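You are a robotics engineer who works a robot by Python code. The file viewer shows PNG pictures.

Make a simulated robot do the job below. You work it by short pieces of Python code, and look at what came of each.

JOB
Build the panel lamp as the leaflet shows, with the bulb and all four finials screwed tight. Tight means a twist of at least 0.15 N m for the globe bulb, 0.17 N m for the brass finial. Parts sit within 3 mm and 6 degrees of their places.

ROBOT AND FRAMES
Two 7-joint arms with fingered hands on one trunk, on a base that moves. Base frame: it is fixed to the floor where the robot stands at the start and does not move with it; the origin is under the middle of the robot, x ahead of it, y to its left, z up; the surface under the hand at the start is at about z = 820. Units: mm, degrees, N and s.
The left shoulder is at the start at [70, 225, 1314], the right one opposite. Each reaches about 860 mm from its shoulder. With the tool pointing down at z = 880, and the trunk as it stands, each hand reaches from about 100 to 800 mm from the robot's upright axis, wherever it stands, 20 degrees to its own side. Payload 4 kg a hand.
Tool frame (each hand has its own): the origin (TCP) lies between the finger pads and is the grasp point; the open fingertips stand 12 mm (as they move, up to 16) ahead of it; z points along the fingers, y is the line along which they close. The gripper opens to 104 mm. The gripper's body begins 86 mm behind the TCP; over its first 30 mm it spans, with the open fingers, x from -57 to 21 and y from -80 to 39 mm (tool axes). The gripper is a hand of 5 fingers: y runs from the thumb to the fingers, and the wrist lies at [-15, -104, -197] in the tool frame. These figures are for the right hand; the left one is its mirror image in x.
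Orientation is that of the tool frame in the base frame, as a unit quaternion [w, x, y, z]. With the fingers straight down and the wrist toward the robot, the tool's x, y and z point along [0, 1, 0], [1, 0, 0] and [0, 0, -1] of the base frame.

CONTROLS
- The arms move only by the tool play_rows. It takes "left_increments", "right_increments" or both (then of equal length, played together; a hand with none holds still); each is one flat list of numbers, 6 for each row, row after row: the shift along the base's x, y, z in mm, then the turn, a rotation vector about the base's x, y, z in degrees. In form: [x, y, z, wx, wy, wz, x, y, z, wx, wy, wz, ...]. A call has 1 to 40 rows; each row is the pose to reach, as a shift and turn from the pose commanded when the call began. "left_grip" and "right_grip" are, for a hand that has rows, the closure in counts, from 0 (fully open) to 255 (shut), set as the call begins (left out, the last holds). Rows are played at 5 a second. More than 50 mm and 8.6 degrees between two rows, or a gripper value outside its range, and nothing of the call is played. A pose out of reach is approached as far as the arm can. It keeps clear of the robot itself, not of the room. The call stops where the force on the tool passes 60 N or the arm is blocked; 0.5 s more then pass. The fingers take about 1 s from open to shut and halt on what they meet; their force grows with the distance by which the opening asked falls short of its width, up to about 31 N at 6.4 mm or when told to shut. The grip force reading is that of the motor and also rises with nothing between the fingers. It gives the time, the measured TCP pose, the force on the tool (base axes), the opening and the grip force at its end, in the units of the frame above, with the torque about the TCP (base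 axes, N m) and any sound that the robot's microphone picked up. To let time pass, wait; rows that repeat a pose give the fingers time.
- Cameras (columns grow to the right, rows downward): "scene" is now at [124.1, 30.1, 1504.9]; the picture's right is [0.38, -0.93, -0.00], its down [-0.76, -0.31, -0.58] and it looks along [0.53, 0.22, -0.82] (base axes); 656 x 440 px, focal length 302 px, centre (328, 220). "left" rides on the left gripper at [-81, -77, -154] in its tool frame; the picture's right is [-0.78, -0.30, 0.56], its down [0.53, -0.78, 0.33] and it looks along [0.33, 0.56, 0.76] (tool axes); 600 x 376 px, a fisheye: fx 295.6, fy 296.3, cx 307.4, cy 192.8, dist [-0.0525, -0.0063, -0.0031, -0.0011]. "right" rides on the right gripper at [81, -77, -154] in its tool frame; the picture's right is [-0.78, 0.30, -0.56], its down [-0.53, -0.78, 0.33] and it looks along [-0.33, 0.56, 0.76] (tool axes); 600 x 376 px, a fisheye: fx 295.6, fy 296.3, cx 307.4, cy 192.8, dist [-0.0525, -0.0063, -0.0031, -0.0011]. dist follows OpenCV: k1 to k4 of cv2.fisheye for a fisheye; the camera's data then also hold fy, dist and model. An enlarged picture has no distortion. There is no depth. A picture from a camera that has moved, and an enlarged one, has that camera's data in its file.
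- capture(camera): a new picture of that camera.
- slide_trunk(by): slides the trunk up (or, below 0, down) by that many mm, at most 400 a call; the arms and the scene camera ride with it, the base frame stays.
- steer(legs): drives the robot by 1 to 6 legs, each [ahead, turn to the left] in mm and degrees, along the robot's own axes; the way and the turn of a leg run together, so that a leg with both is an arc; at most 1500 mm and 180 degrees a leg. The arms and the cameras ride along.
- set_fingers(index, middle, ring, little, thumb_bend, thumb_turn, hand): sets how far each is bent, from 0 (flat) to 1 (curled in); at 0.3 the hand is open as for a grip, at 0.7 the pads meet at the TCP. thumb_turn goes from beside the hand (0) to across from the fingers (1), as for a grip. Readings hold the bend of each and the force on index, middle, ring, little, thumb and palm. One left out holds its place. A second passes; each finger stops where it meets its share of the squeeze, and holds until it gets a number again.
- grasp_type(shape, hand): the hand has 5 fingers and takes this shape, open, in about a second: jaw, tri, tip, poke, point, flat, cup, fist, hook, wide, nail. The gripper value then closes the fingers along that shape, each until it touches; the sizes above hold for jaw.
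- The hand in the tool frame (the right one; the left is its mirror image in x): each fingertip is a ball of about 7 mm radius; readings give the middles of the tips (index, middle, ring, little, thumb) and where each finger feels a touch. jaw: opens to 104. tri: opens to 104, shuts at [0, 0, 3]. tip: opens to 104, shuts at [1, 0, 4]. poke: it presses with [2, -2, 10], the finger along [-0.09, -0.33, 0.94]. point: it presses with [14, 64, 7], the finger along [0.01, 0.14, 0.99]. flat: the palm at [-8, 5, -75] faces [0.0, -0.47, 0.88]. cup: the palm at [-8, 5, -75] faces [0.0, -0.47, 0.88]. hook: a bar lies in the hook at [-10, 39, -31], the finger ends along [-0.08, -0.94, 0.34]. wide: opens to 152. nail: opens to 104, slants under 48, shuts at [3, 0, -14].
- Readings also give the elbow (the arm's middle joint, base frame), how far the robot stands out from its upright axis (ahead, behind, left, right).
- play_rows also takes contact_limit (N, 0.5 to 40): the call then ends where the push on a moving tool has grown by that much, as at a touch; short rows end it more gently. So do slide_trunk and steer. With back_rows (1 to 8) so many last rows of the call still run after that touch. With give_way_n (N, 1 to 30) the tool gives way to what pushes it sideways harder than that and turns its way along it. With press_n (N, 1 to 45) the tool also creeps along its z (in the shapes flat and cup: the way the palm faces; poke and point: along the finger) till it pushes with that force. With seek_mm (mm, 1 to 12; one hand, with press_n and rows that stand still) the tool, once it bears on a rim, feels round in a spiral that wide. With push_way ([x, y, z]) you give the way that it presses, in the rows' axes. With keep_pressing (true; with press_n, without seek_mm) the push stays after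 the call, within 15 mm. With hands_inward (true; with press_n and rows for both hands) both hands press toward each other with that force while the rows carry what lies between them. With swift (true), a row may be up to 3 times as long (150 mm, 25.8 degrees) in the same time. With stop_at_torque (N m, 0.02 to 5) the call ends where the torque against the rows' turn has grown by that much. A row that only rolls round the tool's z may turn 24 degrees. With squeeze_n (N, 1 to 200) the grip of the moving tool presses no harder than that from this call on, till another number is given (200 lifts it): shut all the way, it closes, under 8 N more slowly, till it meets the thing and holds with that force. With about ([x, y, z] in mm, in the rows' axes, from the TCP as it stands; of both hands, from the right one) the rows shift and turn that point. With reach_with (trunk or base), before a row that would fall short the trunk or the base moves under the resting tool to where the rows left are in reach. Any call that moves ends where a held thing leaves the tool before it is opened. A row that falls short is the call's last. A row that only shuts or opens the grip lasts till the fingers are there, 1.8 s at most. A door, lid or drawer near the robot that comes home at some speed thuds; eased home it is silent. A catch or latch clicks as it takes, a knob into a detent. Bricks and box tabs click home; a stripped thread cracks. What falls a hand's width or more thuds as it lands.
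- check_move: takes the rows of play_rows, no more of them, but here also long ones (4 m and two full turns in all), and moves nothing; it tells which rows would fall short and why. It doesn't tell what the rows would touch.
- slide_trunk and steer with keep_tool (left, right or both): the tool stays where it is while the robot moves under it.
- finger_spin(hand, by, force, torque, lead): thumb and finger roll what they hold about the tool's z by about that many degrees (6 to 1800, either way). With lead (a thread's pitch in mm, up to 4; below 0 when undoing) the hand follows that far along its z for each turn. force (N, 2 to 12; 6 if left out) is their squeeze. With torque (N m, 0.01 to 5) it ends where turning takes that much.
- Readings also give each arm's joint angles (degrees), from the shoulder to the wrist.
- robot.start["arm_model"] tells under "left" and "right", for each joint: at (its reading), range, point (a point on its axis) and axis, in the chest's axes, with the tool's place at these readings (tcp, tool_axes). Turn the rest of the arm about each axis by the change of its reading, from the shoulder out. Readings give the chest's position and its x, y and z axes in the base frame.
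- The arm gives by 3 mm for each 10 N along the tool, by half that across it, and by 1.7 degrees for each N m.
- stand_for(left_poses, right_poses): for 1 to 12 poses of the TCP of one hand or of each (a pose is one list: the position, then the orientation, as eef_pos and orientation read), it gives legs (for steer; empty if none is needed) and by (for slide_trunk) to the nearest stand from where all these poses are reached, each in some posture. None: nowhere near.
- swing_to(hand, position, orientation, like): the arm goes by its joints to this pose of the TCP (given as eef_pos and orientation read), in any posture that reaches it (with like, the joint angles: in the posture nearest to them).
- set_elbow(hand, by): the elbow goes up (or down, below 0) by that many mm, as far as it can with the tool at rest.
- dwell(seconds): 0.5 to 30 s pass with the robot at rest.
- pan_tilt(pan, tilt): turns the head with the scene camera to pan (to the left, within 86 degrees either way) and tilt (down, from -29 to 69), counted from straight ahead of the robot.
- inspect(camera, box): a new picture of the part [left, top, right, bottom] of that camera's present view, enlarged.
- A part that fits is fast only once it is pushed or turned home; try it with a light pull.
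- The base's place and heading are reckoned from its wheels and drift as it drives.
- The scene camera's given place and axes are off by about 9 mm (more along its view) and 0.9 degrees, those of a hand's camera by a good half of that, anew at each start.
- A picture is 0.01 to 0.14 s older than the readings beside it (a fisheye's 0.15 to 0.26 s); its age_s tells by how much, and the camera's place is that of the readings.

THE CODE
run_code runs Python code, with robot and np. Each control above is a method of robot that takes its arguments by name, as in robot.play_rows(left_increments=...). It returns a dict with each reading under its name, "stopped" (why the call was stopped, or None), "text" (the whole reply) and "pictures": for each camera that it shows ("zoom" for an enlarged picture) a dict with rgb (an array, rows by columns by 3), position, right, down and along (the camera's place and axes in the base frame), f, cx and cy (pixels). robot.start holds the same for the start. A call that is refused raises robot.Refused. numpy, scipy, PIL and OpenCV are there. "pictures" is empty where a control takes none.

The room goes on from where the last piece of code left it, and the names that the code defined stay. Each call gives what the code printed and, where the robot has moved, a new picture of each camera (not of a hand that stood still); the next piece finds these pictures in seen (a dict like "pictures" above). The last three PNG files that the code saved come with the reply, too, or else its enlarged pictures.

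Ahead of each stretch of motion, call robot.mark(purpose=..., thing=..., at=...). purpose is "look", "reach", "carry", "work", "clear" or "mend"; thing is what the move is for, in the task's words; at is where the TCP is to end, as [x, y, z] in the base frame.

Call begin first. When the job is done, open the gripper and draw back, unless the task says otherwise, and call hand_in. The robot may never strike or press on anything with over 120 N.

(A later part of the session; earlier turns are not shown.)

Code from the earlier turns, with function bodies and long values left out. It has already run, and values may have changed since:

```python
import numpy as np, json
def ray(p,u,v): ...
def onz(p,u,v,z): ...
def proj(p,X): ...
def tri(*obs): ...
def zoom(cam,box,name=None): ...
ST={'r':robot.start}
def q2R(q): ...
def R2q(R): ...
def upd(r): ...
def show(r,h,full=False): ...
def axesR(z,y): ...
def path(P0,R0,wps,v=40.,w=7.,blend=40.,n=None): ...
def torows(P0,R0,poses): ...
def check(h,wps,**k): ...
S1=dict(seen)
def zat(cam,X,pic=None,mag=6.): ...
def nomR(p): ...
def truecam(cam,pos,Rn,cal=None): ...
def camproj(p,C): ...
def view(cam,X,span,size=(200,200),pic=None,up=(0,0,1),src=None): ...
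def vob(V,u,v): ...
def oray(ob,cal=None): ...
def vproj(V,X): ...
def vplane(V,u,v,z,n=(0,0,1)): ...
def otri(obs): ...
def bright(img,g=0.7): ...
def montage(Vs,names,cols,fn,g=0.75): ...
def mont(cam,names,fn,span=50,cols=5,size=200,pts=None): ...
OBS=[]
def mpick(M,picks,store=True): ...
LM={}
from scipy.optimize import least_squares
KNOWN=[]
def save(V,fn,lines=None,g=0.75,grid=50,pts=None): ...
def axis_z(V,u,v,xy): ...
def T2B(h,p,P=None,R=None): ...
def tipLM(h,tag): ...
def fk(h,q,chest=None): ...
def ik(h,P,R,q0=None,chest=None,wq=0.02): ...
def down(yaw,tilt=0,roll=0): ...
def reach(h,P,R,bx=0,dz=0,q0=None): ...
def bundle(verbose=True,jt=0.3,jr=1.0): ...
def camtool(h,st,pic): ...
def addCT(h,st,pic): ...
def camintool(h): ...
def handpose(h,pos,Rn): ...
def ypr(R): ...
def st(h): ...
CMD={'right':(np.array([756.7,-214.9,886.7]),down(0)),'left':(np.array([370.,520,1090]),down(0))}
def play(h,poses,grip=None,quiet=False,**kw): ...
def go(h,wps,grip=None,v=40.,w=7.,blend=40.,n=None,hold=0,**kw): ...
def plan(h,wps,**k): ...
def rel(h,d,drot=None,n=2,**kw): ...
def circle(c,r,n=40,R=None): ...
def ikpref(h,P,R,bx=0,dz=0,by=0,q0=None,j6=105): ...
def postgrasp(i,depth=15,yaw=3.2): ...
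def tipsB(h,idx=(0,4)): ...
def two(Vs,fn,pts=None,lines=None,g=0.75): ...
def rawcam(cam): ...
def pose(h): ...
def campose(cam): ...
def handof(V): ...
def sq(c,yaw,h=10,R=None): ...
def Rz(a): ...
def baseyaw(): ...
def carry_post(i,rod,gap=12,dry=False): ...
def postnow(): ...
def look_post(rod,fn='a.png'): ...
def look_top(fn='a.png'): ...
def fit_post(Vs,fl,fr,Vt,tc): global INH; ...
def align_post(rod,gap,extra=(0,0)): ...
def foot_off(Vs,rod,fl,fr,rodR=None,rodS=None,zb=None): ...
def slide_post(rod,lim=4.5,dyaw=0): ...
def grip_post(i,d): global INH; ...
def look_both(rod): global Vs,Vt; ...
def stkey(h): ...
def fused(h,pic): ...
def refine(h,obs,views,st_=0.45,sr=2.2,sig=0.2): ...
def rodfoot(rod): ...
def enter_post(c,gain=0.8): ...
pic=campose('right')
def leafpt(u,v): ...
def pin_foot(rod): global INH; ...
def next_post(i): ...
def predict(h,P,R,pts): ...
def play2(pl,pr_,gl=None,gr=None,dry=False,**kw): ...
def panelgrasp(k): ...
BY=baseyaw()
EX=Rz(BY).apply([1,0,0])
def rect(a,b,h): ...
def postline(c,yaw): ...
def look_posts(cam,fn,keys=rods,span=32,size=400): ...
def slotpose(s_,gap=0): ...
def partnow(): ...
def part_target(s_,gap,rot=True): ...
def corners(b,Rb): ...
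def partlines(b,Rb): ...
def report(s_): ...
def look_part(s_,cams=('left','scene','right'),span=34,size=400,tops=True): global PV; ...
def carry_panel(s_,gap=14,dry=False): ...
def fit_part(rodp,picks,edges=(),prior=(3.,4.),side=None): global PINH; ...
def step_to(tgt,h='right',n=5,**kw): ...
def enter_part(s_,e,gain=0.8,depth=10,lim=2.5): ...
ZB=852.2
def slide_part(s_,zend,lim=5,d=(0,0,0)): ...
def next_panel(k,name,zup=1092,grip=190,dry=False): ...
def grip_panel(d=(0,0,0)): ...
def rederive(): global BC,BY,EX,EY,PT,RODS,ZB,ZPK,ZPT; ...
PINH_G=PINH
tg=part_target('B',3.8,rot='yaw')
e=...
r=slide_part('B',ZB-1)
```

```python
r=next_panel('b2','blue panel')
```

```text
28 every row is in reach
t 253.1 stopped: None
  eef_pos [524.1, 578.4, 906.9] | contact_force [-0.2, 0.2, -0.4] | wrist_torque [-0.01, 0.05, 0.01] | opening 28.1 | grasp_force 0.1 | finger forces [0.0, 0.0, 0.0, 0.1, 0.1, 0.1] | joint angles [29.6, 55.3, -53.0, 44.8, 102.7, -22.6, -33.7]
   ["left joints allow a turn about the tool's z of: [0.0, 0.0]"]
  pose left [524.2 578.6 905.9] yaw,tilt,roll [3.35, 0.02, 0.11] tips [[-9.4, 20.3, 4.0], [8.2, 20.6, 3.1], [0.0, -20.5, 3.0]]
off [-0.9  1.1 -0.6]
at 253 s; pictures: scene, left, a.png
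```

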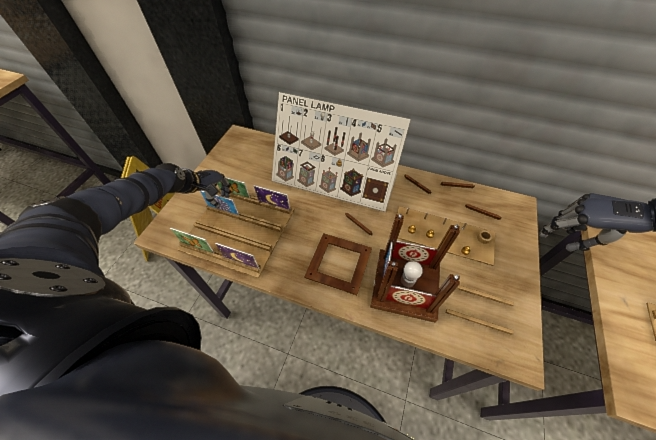

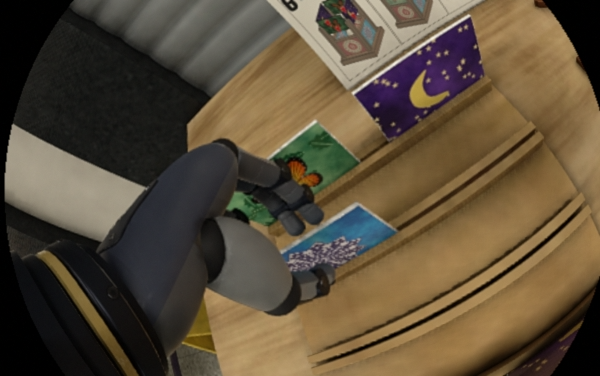

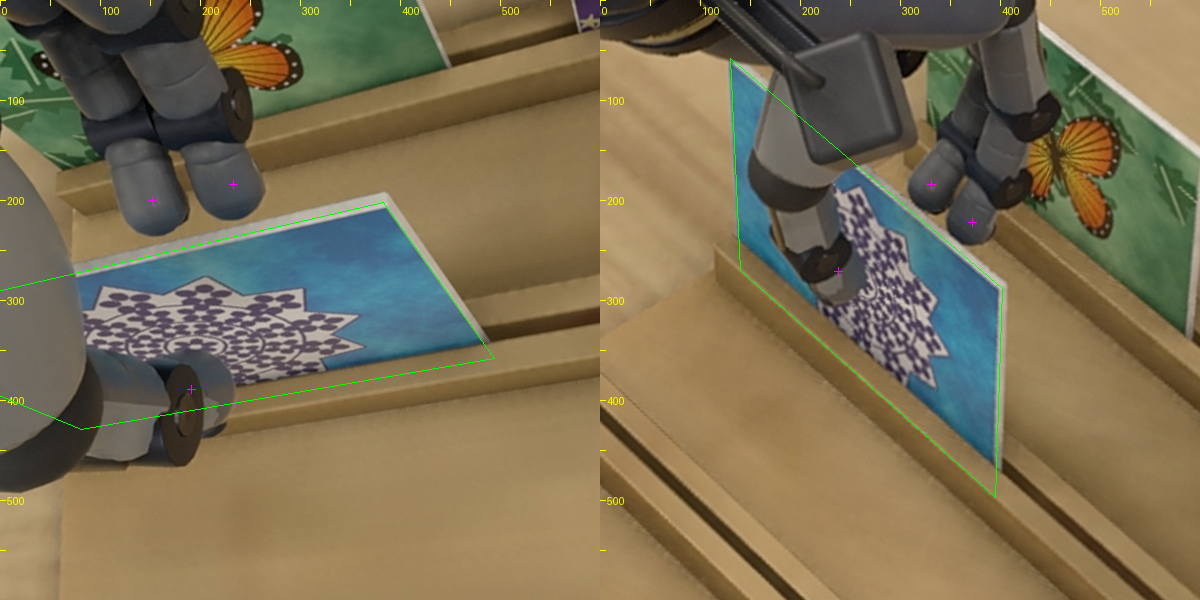

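```python
PINH=PINH_G
if grip_panel((1.2,-1.0,0.3)):
    r=carry_panel('R',gap=17)
    if r: look_part('R')
```

```text
t 255.4 stopped: None
  eef_pos [525.4, 577.2, 906.9] | contact_force [-0.6, -0.3, 0.1] | wrist_torque [0.0, 0.01, -0.01] | opening 1.2 | grasp_force 11.6 | finger forces [5.8, 4.7, 0.1, 0.0, 10.3, 0.0] | joint angles [29.8, 55.2, -53.2, 44.8, 102.3, -22.6, -33.3]
   ["left joints allow a turn about the tool's z of: [0.0, 0.0]"]
  pose left [525.4 578.3 907. ] yaw,tilt,roll [3.37, 0.04, 0.18] tips [[-9.2, 5.3, 4.1], [8.7, 6.1, 2.6], [0.0, -8.0, 2.5]]
23 every row is in reach
t 260.5 stopped: None
  eef_pos [505.1, -97.6, 1139.2] | contact_force [0.4, -0.1, -0.4] | wrist_torque [0.03, 0.0, 0.02] | opening 0.1 | grasp_force 12.2 | finger forces [5.4, 5.0, 0.1, 0.0, 10.4, 0.0] | joint angles [62.1, 15.2, -72.5, 89.3, 68.4, -59.0, -10.2]
   ["left joints allow a turn about the tool's z of: [100.0, -110.0]"]
  pose left [ 505.4  -98.  1138.9] yaw,tilt,roll [-76.7, 2.59, 0.92] tips [[-7.8, 5.5, 3.7], [8.7, 6.1, 2.6], [0.5, -6.8, 2.8]]
  ends (across, along, height): [  1.  -57.6  15.5] [ 0.5 58.8 15.8] yaw,pitch,roll [ 0.2 -0.2  0.1]
at 261 s; pictures: scene, left, a.png, b.png
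```

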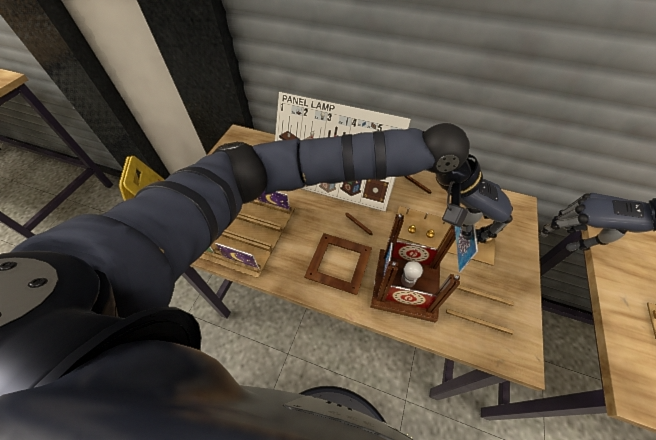

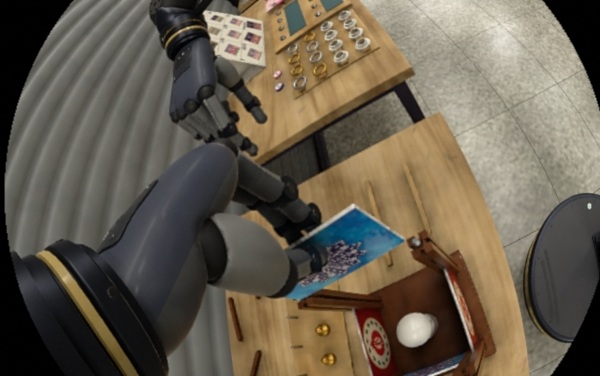

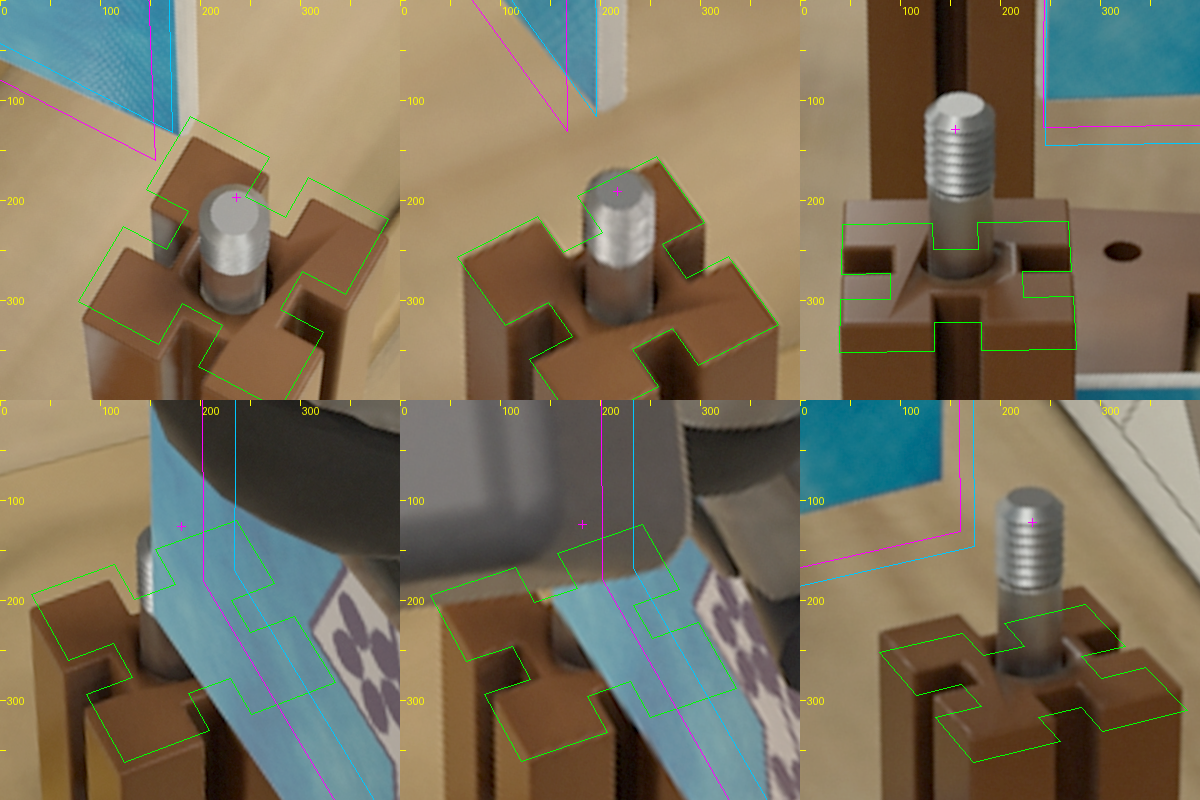

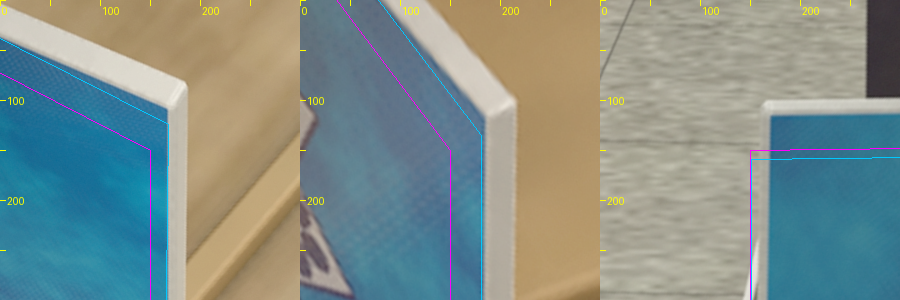

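```python
e=fit_part({'l0':(235,213),'l1':(178,140),'s0':(219,187),'r0':(161,105),'r1':(229,98)},
 [('l0',179,136,(0,'f',0)),('l1',154,216,(1,'f',0)),('s0',197,113,(0,'f',0)),('s0',227,99,(0,'b',0)),('r0',245,101,(0,'b',0)),('r1',142,80,(1,'b',0)),('lt',167,110,(0,'f',1)),('st',185,117,(0,'f',1)),('st',215,103,(0,'b',1)),('rt',169,115,(0,'b',1))],
 [('s1',286,398,(0,'f',0),(1,'f',0)),('s1',160,208,(0,'f',0),(1,'f',0))],side='R')
r=step_to(part_target('R',7),'left')
if r: look_part('R',size=400,tops=False)
```

```text
refine left [ 0.5 -0.6  1.  -0.5 -0.4  2.4] cost 2.7
refine right [-0.1 -1.4 -1.1 -2.5 -0.4  0.5] cost 4.1
scene shift [-0.3  0.2 -0.2]
moved [-0.6  1.   1.2  0.5  0.8  3.5] res [0.59, 0.32, 0.14, 0.37, 0.58, 0.38, 0.44, 0.26, 0.43, 0.48, 0.14, 0.03]
  ends (across, along, height): [  3.6 -58.3  18.4] [-4.3 57.8 17.3] yaw,pitch,roll [ 3.9  0.4 -0.5]
t 262.0 stopped: None
  eef_pos [504.4, -97.7, 1128.6] | contact_force [-0.8, -0.3, 0.7] | wrist_torque [-0.02, 0.03, 0.0] | opening 0.1 | grasp_force 12.1 | finger forces [5.4, 5.1, 0.0, 0.1, 10.4, 0.0] | joint angles [61.2, 15.2, -72.5, 87.6, 71.4, -58.1, -17.2]
   ["left joints allow a turn about the tool's z of: [90.0, -170.0]"]
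  pose left [ 504.5  -97.1 1128.6] yaw,tilt,roll [-80.91, 3.04, 1.27] tips [[-7.8, 5.5, 3.7], [8.7, 6.1, 2.6], [0.5, -6.8, 2.8]]
  ends (across, along, height): [ -0.9 -59.1   6.8] [ 0.  57.3  6.4] yaw,pitch,roll [-0.5 -0.  -0.2]
at 262 s; pictures: scene, left, a.png
```

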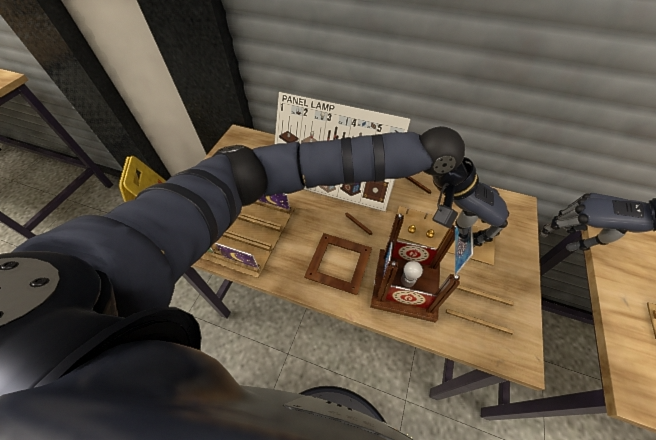

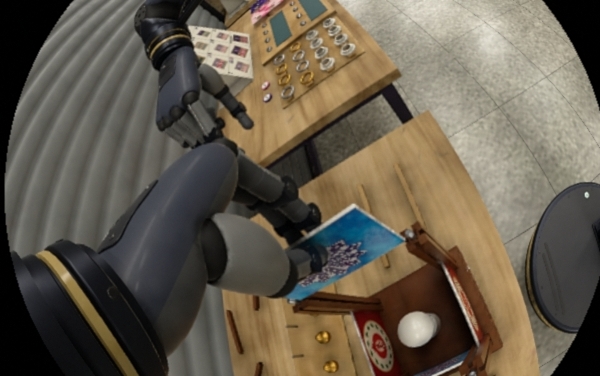

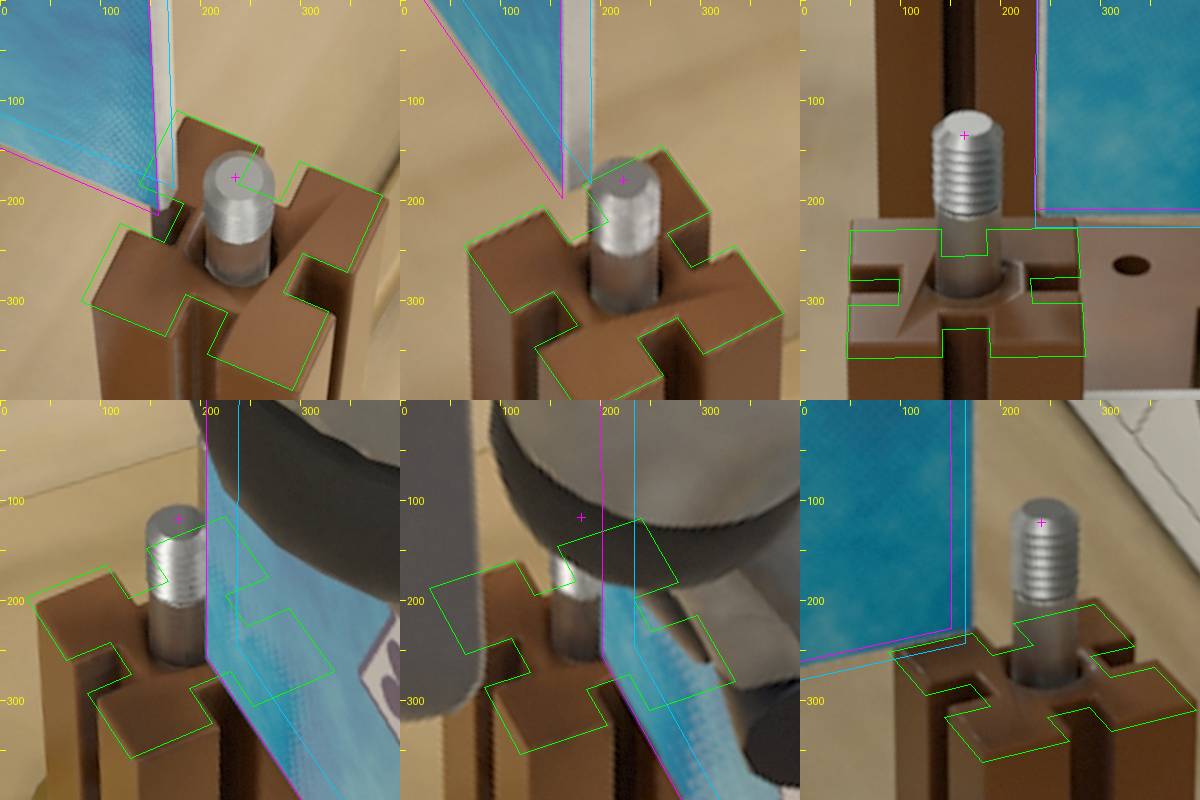

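```python
e=fit_part({'l0':(239,174),'l1':(178,123),'s0':(225,175),'r0':(168,123),'r1':(245,109)},
 [('l0',159,210,(0,'f',0)),('l1',208,258,(1,'f',0)),('s0',164,195,(0,'f',0)),('s0',193,180,(0,'b',0)),('s1',203,253,(1,'f',0)),('r0',243,214,(0,'b',0)),('r1',173,231,(1,'b',0))],prior=(1.5,0.7),side='R')
if max(abs(e[0][0]),abs(e[1][0]))<1.3:
    r=enter_part('R',e,gain=0.9);look_part('R',size=400,tops=False)
```

```text
refine left [-0.   0.2  0.2  0.4 -1.5 -3.2] cost 1.8
refine right [-0.2 -0.1 -0.9 -1.6 -0.2  0.6] cost 1.1
scene shift [-0.3  0.3 -0.2]
moved [ 0.5 -0.3  0.1 -0.2  0.2  0.2] res [0.42, 0.28, 0.13, 0.15, 0.36, 0.03, 0.06]
  ends (across, along, height): [ -0.5 -58.7   7.2] [ 0.3 57.7  6.5] yaw,pitch,roll [-0.4 -0.2 -0.3]
corr [0.5 0.  0. ] 0.37
t 264.5 stopped: None
  eef_pos [504.3, -97.4, 1112.7] | contact_force [-0.3, 0.6, 0.0] | wrist_torque [0.01, 0.03, -0.01] | opening 0.1 | grasp_force 11.9 | finger forces [5.4, 5.1, 0.1, 0.0, 10.4, 0.0] | joint angles [59.7, 15.0, -73.1, 86.5, 70.3, -56.7, -17.7]
   ["left joints allow a turn about the tool's z of: [90.0, -120.0]"]
  pose left [ 504.2  -97.2 1112.2] yaw,tilt,roll [-80.41, 2.97, 1.28] tips [[-7.8, 5.5, 3.7], [8.7, 6.1, 2.6], [0.5, -6.8, 2.8]]
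  ends (across, along, height): [  0.2 -59.1  -9.2] [ -0.3  57.3 -10.1] yaw,pitch,roll [ 0.3 -0.1 -0.4]
at 264 s; pictures: scene, left, a.png
```

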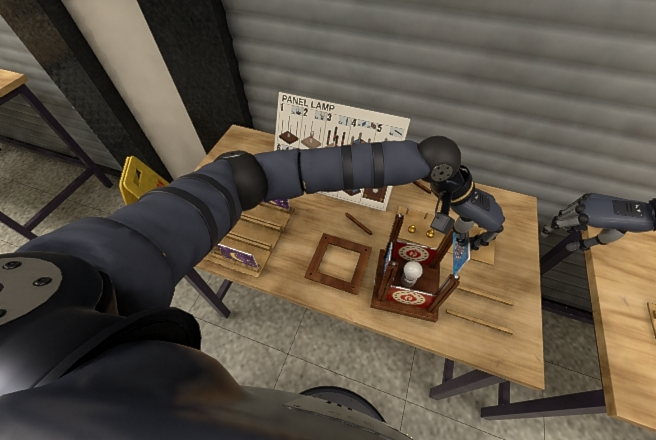

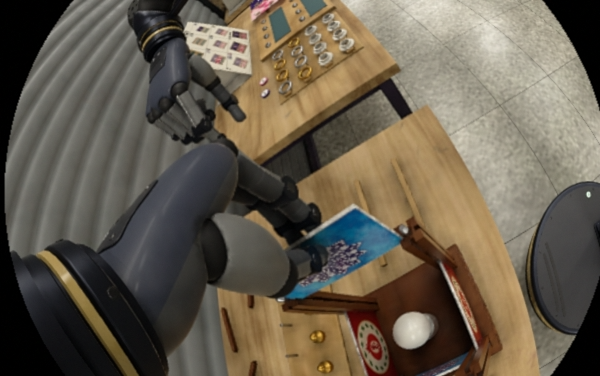

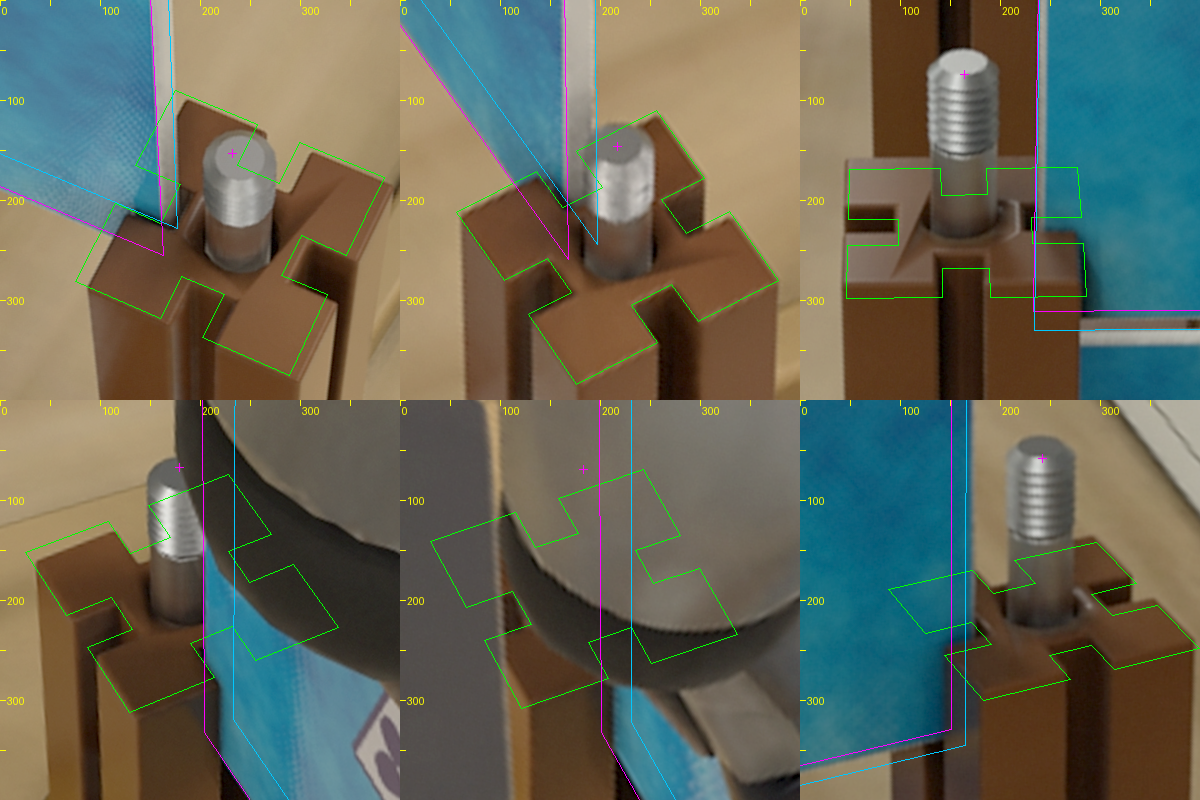

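```python
r=slide_part('R',ZB-1,d=EX*0.4);print(r['left_elbow'],r['stands out'])
```

```text
t 273.3 stopped: stopped in row 17 (left hand): the force on the tool changed by as much as was asked; the commanded pose now lies on the row's line, as far along as the tool got
  eef_pos [505.7, -98.3, 929.0] | contact_force [0.3, -0.6, 1.4] | wrist_torque [0.02, 0.0, 0.04] | opening 0.1 | grasp_force 12.0 | finger forces [5.6, 5.3, 0.0, 0.1, 10.8, 0.0] | joint angles [46.1, 7.1, -76.6, 60.5, 73.2, -40.0, -41.0]
   ["left joints allow a turn about the tool's z of: [40.0, -80.0]", "stopped in row 17 (left hand): the force on the tool changed by as much as was asked; the commanded pose now lies on the row's line, as far along as the tool got"]
  pose left [506.1 -98.2 929.4] yaw,tilt,roll [-80.4, 2.97, 1.34] tips [[-7.8, 5.5, 3.7], [8.7, 4.7, 3.4], [0.5, -6.8, 2.8]]
bottom z 851.6 wanted 851.1058523271172
  ends (across, along, height): [   1.5  -57.4 -192.1] [   1.    59.  -192.9] yaw,pitch,roll [ 0.3 -0.1 -0.4]
[310.6, 243.7, 1215.7] [652.0, 270.0, 322.0, 506.0]
at 273 s; pictures: scene, left, a.png
```

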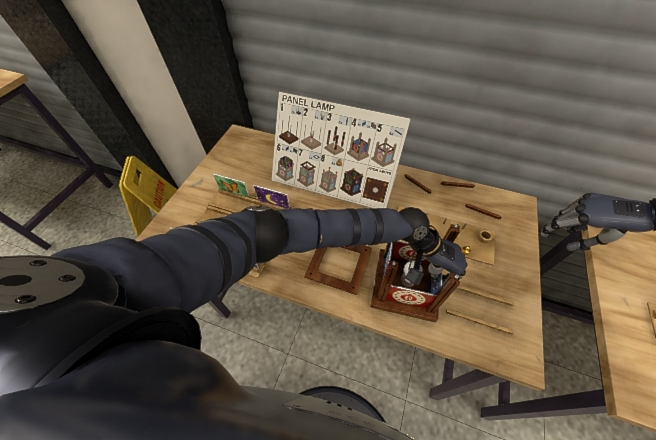

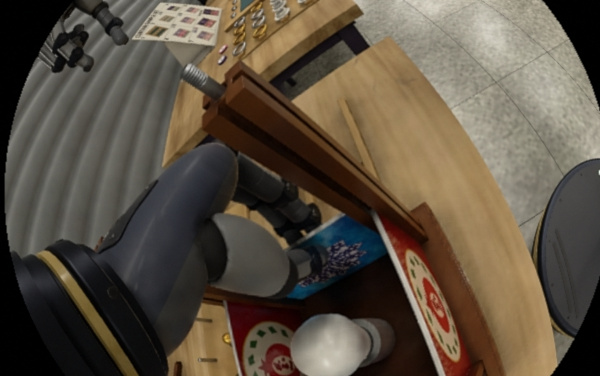

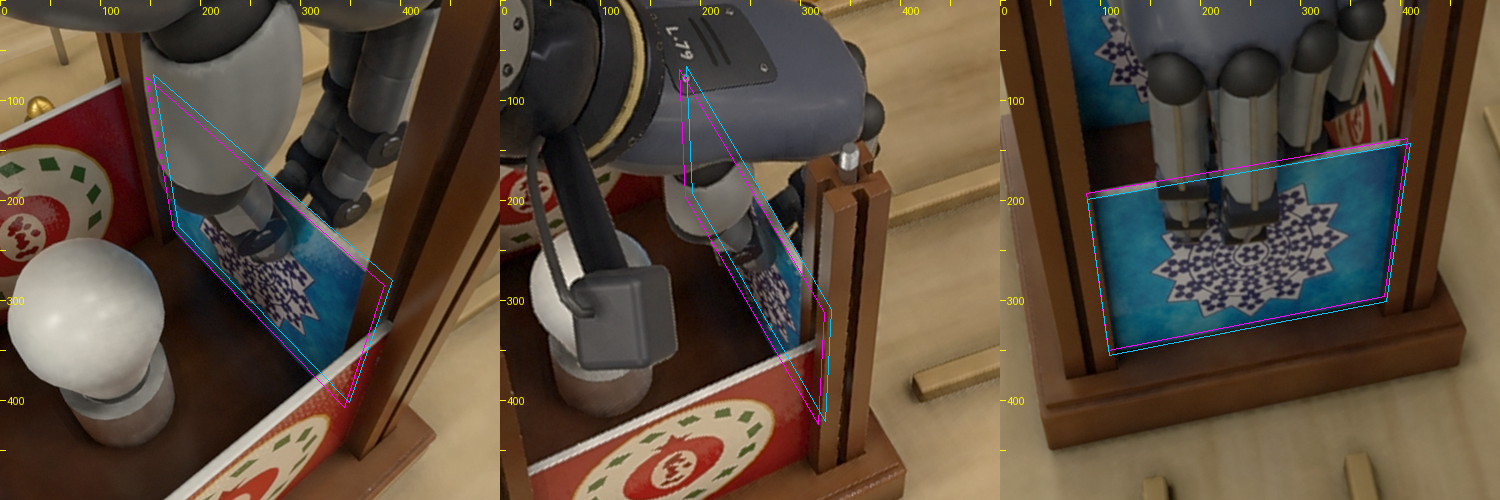

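```python
def rawob(cam,p,u,v):
    o,d=ray(p,u,v);Rn=nomR(p);return dict(cam=cam,pos=np.array(p['position'],float),Rn=Rn,c=Rn.T@d)
print(pic['position'])
sN=campose('scene');rN=campose('right')
for n,a,b in [('topR',(241,9),(421,77)),('botR',(178,268),(392,186))]:
    print(n,otri([rawob('right',pic,*a),rawob('scene',S1['scene'],*b)]))
def rawz(cam,p,u,v,z):
    o,d=oray(rawob(cam,p,u,v));return o+d*(z-o[2])/d[2]
print('backR',rawz('right',pic,235,158,821),'botR',rawz('right',pic,178,268,821),'botL',rawz('scene',S1['scene'],266,161,821))
print('table front',rawz('scene',sN,136,243,821),rawz('scene',sN,545,387,821),'right back',rawz('scene',sN,541,198,821))
for n,uv in dict(footR=(431,392),footR2=(480,413),footL=(227,317),basefront=(345,387)).items(): print(n,rawz('scene',sN,*uv,0))
V=view('right',[0,0,700],1400,(700,700),rN,src=rN);save(V,'a.png',g=0.5)
V=view('scene',[870,60,850],330,(700,600));save(V,'b.png')
```

```text
[ 682.5  -12.1 1184.4]
topR (array([ 894.6,  109.9, 1079.2]), [1.4, 1.4])
botR (array([741.7,  98.1, 822. ]), [0.4, 0.4])
backR [928.6 111.7 821. ] botR [741.7  98.  821. ] botL [689.2 503.7 821. ]
table front [318.3 786.  821. ] [ 388.9 -400.1  821. ] right back [1003.8 -378.8  821. ]
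footR [ 435.9 -343.4    0. ]
footR2 [ 440.  -566.3    0. ]
footL [357.6 746.6   0. ]
basefront [296.5  37.7   0. ]
at 273 s; pictures: a.png, b.png
```

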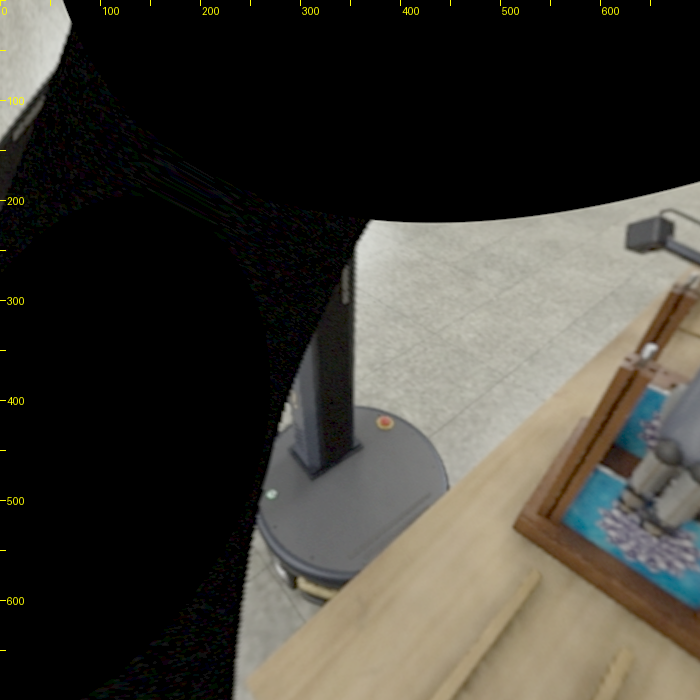

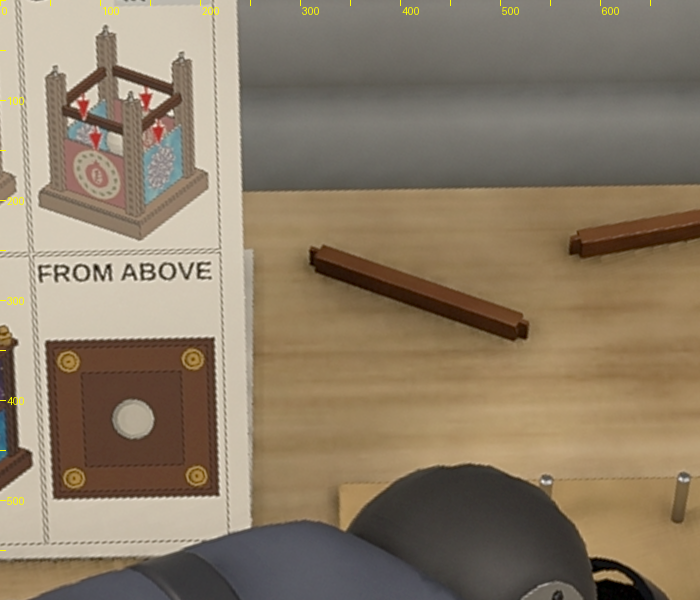

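```python
RL=116.6;RH=11.;ZT=820.6
def railgrasp(i,h,off=None):
    a,b=LM['ra%dL'%i],LM['ra%dR'%i];d=a-b;yaw=np.degrees(np.arctan2(-d[0],d[1]));R=down(yaw)
    off=off if off is not None else 16
    c=(a+b)/2;c[2]=c[2]-RH+11.8;return c+R.apply([-off if h=='left' else off,0,0]),R
bx=220
for n,h,(P,R),dz in [('ra1','left',railgrasp(1,'left',21),-40),('ra2','right',railgrasp(2,'right'),-40),('ra3','right',railgrasp(3,'right'),128),('ra3','right',railgrasp(3,'right'),90),
   ('L','left',(np.array([478,30,1080]),down(BY-90)),128),('B','right',(np.array([572,-4,1080]),down(BY)),128),('R','right',(np.array([505,-97,1080]),down(BY+90)),128),('R','right',(np.array([505,-97,1080]),down(BY+90)),90),('B','right',(np.array([572,-4,1080]),down(BY)),90),('L','left',(np.array([478,30,1080]),down(BY-90)),90)]:
    print(n,h,P,ypr(R),dz,*ikpref(h,P,R,bx,dz,j6=110))
# wrist and flange sizes from the scene camera
P,R=pose('left');V=view('scene',P+R.apply([15,-80,-165]),190,(700,700));ax=R.apply([0,0.6,0.8]);W0=P+R.apply([15,-104,-197]);Rf=axesR(ax,R.apply([0,1,0]))
save(V,'a.png',lines=[circle(W0+ax*d,40,R=Rf) for d in(50,80)]+[circle(W0,38,R=axesR(W0-V['pos'],[0,0,1]))],pts=[W0])
```

```text
ra1 left [891.3   9.1 832.1] [-23.92, -0.0, 0.0] -40 [ 43.5  -0.1 -38.1  53.5  20.7 -53.5   7.3] 0.0 [ 528.5  212.  1045.7]
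ra2 right [945.8 -87.9 832.1] [15.71, -0.0, 0.0] -40 [ 50.7   1.2 -32.9  38.2  23.3 -47.3   4.1] 0.0 [ 556.1 -221.  1078.1]
ra3 right [ 864.3 -185.1  832.1] [-5.06, -0.0, 0.0] 128 [ 36.1   6.3 -36.7  32.4   4.3 -29.9  37.1] 0.0 [ 496.8 -249.5 1185.4]
ra3 right [ 864.3 -185.1  832.1] [-5.06, -0.0, 0.0] 90 [ 32.6  10.4 -35.2  47.8   5.5 -40.2  35.8] 0.0 [ 479.7 -273.2 1137.7]
L left [ 478   30 1080] [-80.62, -0.0, 0.0] 128 [ 12.9  36.1 -52.9 138.6  41.2 -75.8 -10.5] 0.0 [ 363.   406.6 1175.7]
B right [ 572   -4 1080] [9.38, -0.0, 0.0] 128 [  12.8   14.2  -58.9  129.5  -10.5 -100.1   48.6] 0.0 [ 371.6 -289.5 1128.3]
R right [ 505  -97 1080] [99.38, -0.0, 0.0] 128 [  8.   38.3 -33.  131.8  65.8 -84.6 -44.1] 0.0 [ 343.5 -421.1 1181.4]
R right [ 505  -97 1080] [99.38, -0.0, 0.0] 90 [ 11.   36.3 -29.5 135.7  68.9 -91.2 -39.3] 0.0 [ 358.7 -412.2 1140.4]
B right [ 572   -4 1080] [9.38, -0.0, 0.0] 90 [  16.9   11.7  -58.2  133.2   -8.1 -108.    47.5] 0.0 [ 395.  -275.3 1094.7]
L left [ 478   30 1080] [-80.62, -0.0, 0.0] 90 [ 15.9  33.5 -49.7 142.9  44.7 -83.5  -7.2] 0.0 [ 379.7  394.4 1134.8]
at 273 s; pictures: a.png
```

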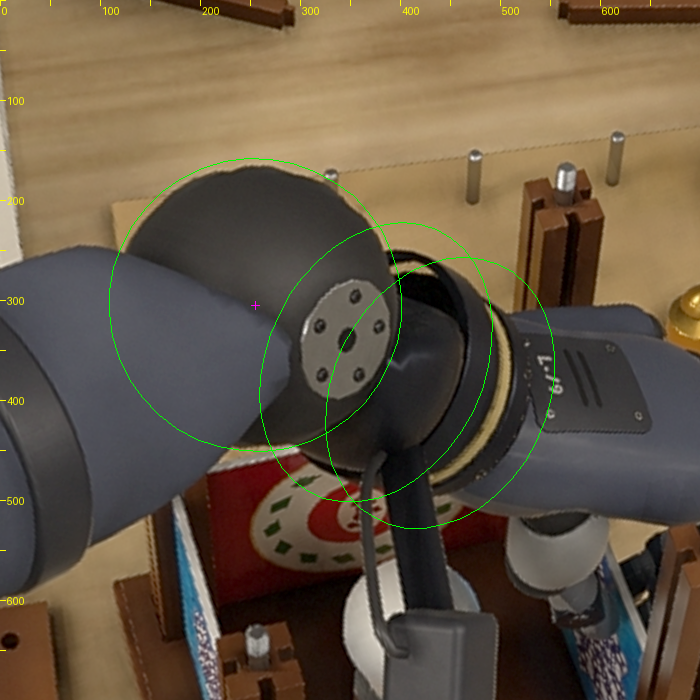

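```python
robot.mark(purpose='clear',thing='blue panel',at=[671,9,1080])
P,R=CMD['left'];Pg1,Rg1=railgrasp(1,'left',21);Pg2,Rg2=railgrasp(2,'right')
r=upd(robot.grasp_type(shape='tri',hand='right'));print(r['right_fingertips'])
pl=[(P,R)]*2+path(P,R,[(np.r_[P[:2],1095],R),([600,-30,1100],down(-45)),([Pg1[0]-220,Pg1[1],1082],Rg1)],v=36,w=7.5,blend=16)
pr_=path(*CMD['right'],[([660,-240,1115],Rg2)],v=20,w=5.5)
r=play2(pl,pr_,gl=190,gr=190)
```

```text
[[8.9, 58.6, 2.5], [-9.7, 54.8, 5.0], [-24.1, -7.1, -56.4], [-36.1, -8.3, -62.5], [-0.3, -59.3, 2.4]]
in reach
t 277.9 stopped: None
  eef_pos [670.1, 8.9, 1080.4] | contact_force [-0.6, 0.0, 0.1] | wrist_torque [0.0, 0.01, 0.02] | opening 27.0 | grasp_force 0.0 | finger forces [0.0, 0.0, 0.0, 0.0, 0.1, 0.0] | joint angles [59.5, 12.4, -66.2, 65.3, 40.7, -57.3, 26.9]
   ["left joints allow a turn about the tool's z of: [60.0, -80.0]", "right joints allow a turn about the tool's z of: [130.0, -80.0]"]
  pose left [ 670.6    8.7 1080.7] yaw,tilt,roll [-23.92, -0.2, -0.1] tips [[-9.0, 20.2, 4.1], [9.8, 20.2, 3.7], [-0.3, -20.7, 3.1]]
t 277.9 stopped: None
  eef_pos [660.8, -242.0, 1115.4] | contact_force [-0.9, 0.3, -0.7] | wrist_torque [-0.02, 0.01, 0.01] | opening 27.0 | grasp_force 0.1 | finger forces [0.0, 0.0, 0.0, 0.1, 0.0, 0.0] | joint angles [68.0, 45.0, -78.7, 80.8, 59.5, -48.8, 26.4]
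   ["left joints allow a turn about the tool's z of: [60.0, -80.0]", "right joints allow a turn about the tool's z of: [130.0, -80.0]"]
  pose right [ 660.5 -241.8 1115.4] yaw,tilt,roll [15.48, 0.17, -0.25] tips [[8.7, 19.4, 4.1], [-9.2, 20.9, 4.5], [0.2, -20.9, 2.6]]
at 278 s; pictures: scene, right, left
```

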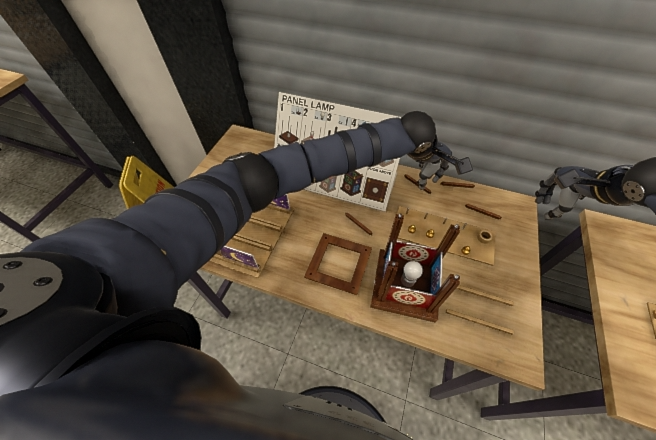

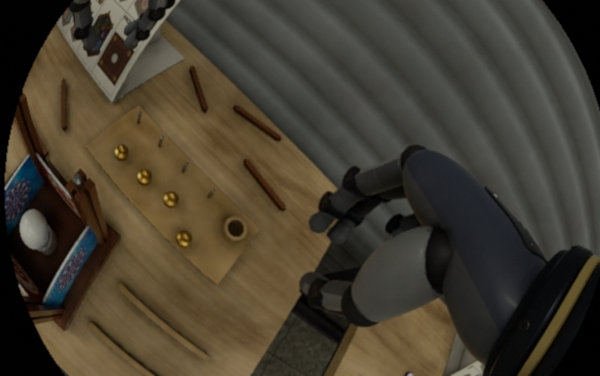

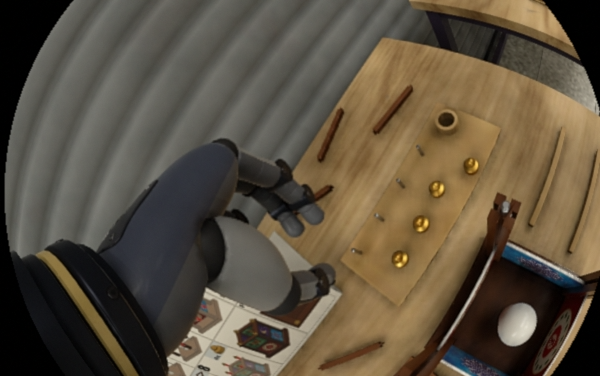

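```python
Vw=view('right',[1000,-560,100],900,(600,600));Vw2=view('scene',[1000,-600,100],900,(600,600));Vw3=view('left',[1000,-600,100],900,(600,600))
L=[np.array([[x,-1000,0],[x,-200,0]]) for x in (900,1000,1100,1200)]
two([Vw,Vw2,Vw3],'a.png',lines=L,g=0.45)
```

```text
at 278 s; pictures: a.png
```

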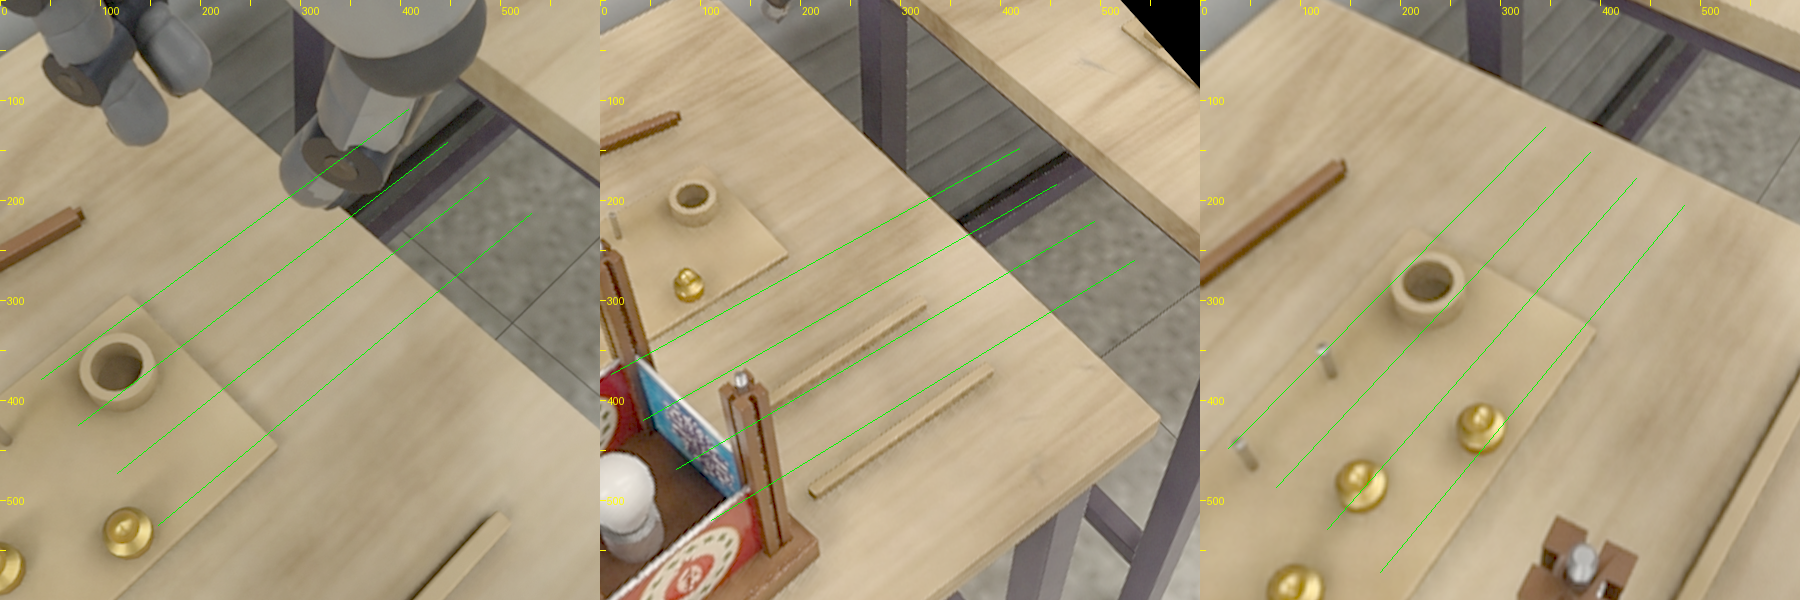

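```python
robot.mark(purpose='reach',thing='rail',at=Pg1.tolist())
r=upd(robot.steer(legs=[[220,0]]));show(r,'left');print(r['robot x, y, heading'],r['chest position'],r['stands out'])
for h in CMD: CMD[h]=pose(h);print(CMD[h][0],ypr(CMD[h][1]))
names=['rodFL','rodFR','rodBL','rodBR','fhBR','fhFR','fhFL','fhBL','ra0L','ra0R','ra1L','ra1R','ra2L','ra2R','ra3L','ra3R','p0R','p3R','fin0','fin3']
M17=mont('scene',names,'a.png',span=44)
```

```text
t 279.8 stopped: None
  eef_pos [890.0, 8.1, 1083.3] | contact_force [0.3, 0.1, 0.2] | wrist_torque [0.01, 0.02, 0.02] | opening 27.0 | grasp_force 0.0 | finger forces [0.1, 0.0, 0.0, 0.1, 0.0, 0.0] | joint angles [59.4, 12.4, -66.2, 65.5, 40.6, -57.3, 26.9]
[224.2, 0.5, -0.1] [217.6, -1.3, 1442.8] [728.0, 270.0, 358.0, 517.0]
[ 879.8 -240.9 1117.2] [15.5, 0.36, -0.27]
[ 890.5    8.1 1083.1] [-23.96, 0.04, -0.06]
at 280 s; pictures: scene, right, left, a.png
```

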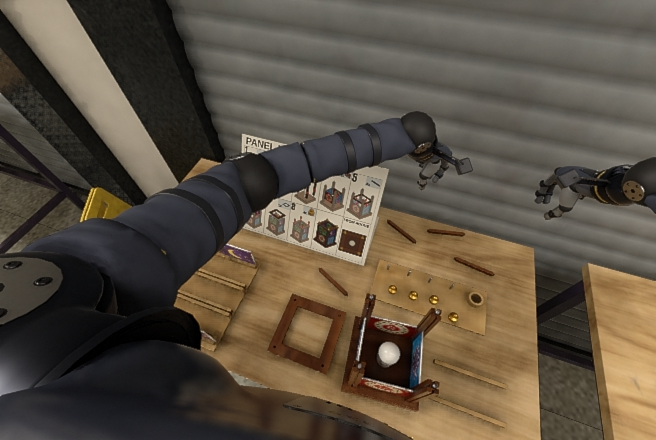

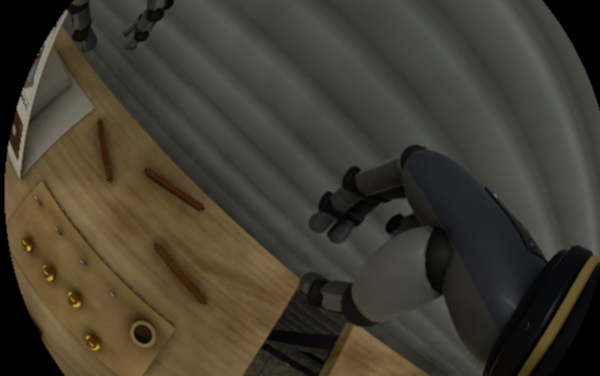

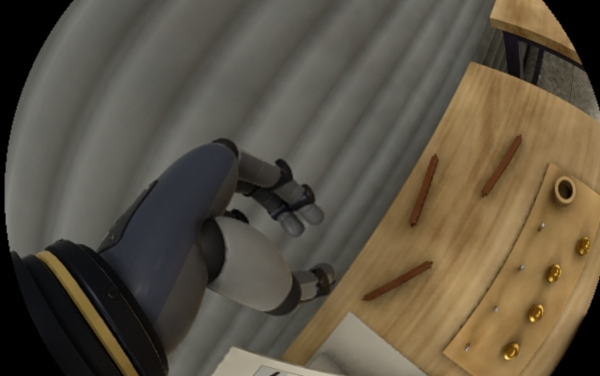

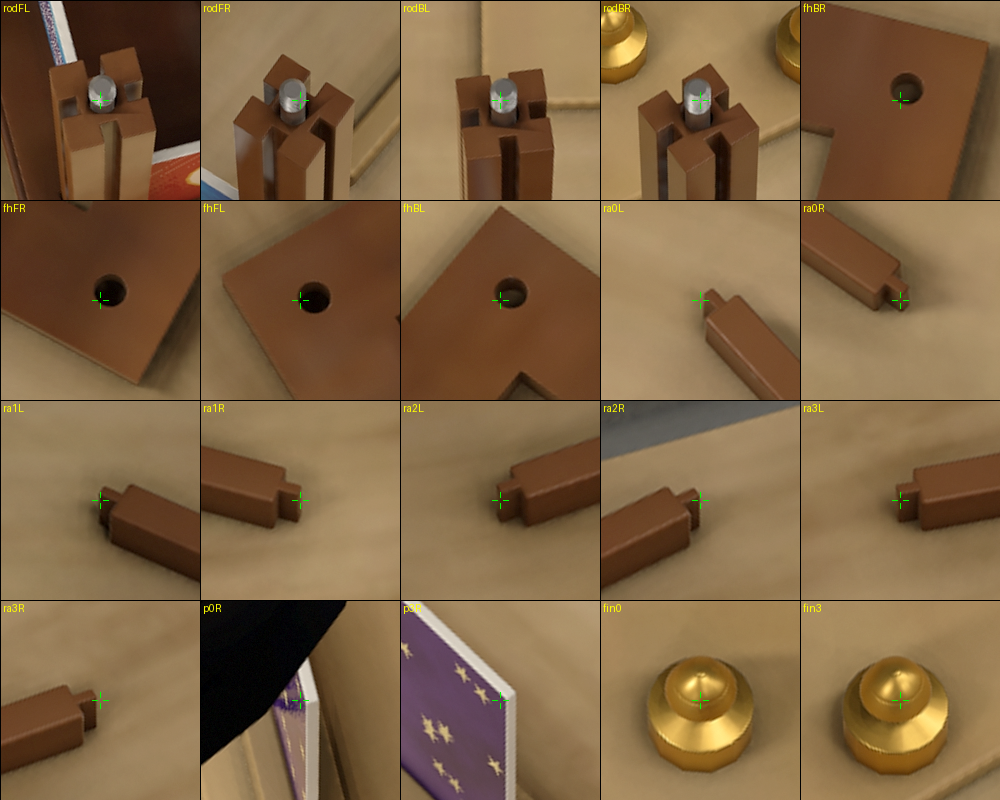

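```python
def register(obs,dzs=0.4):
    X=np.array([LM[k] for k in obs]);c=np.array([550,0,0.])
    def T(x,X): return Rz(x[3]).apply(X-c)+c+x[:3]
    def f(x):
        Y=T(x,X);e=[]
        for (k,ob),y in zip(obs.items(),Y):
            o,d=oray(ob);w=y-o;e.append((w-d*(w@d))/(0.7 if k.startswith('fin') else 0.3))
        return np.r_[np.concatenate(e),x[2]/dzs]
    s=least_squares(f,np.zeros(4),loss='soft_l1');x=s.x;print('shift,yaw',np.round(x,2).tolist(),'rms mm',(np.sqrt((f(x)[:-1]**2).sum()/len(X))*0.3).round(2))
    for k in LM: LM[k]=T(x,LM[k])
    M=Rz(x[3]).as_matrix()
    for ob in OBS: ob['pos']=T(x,ob['pos']);ob['Rn']=M@ob['Rn']
    ks={n for n,_,_,_ in KNOWN};old={n:np.array([v for m,a,v,_ in KNOWN if m==n]) for n in ks};sg={n:s_ for n,_,_,s_ in KNOWN}
    KNOWN[:]=[(n,a,T(x,old[n])[a],sg[n]) for n in ks for a in range(3)]
    rederive()
o=mpick(M17,dict(rodFL=(102,84),rodFR=(292,87),rodBL=(503,87),rodBR=(697,86),fhBR=(907,88),fhFR=(110,290),fhFL=(314,297),fhBL=(510,292),ra0L=(709,291),ra0R=(905,289),ra1L=(102,489),ra1R=(300,486),ra2L=(499,486),ra2R=(697,490),ra3L=(897,486),ra3R=(95,692),p0R=(313,700),p3R=(511,694),fin0=(700,689),fin3=(895,689)),store=False)
register(o)
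Pg1,Rg1=railgrasp(1,'left',21);Pg2,Rg2=railgrasp(2,'right');print(Pg1,Pg2,CMD['left'][0])
for h in ('left','right'):
    pts=fk(h,ST['r'][h+'_joint angles'])[2];print(h,'elbow',pts[3],'wrist',pts[5])
```

```text
shift,yaw [3.13, -0.62, 0.18, 0.05] rms mm 0.32
9.43048427706863 [ 513.   -30.9 1059.9]
[894.4   8.8 832.3] [949.  -88.2 832.3] [ 890.5    8.1 1083.1]
left elbow [ 572.6  276.9 1284.8] wrist [ 798.6   63.8 1280.2]
right elbow [ 518.5 -445.7 1354.7] wrist [ 780.6 -284.1 1313.6]
at 280 s; pictures: none, as the robot has not moved
```

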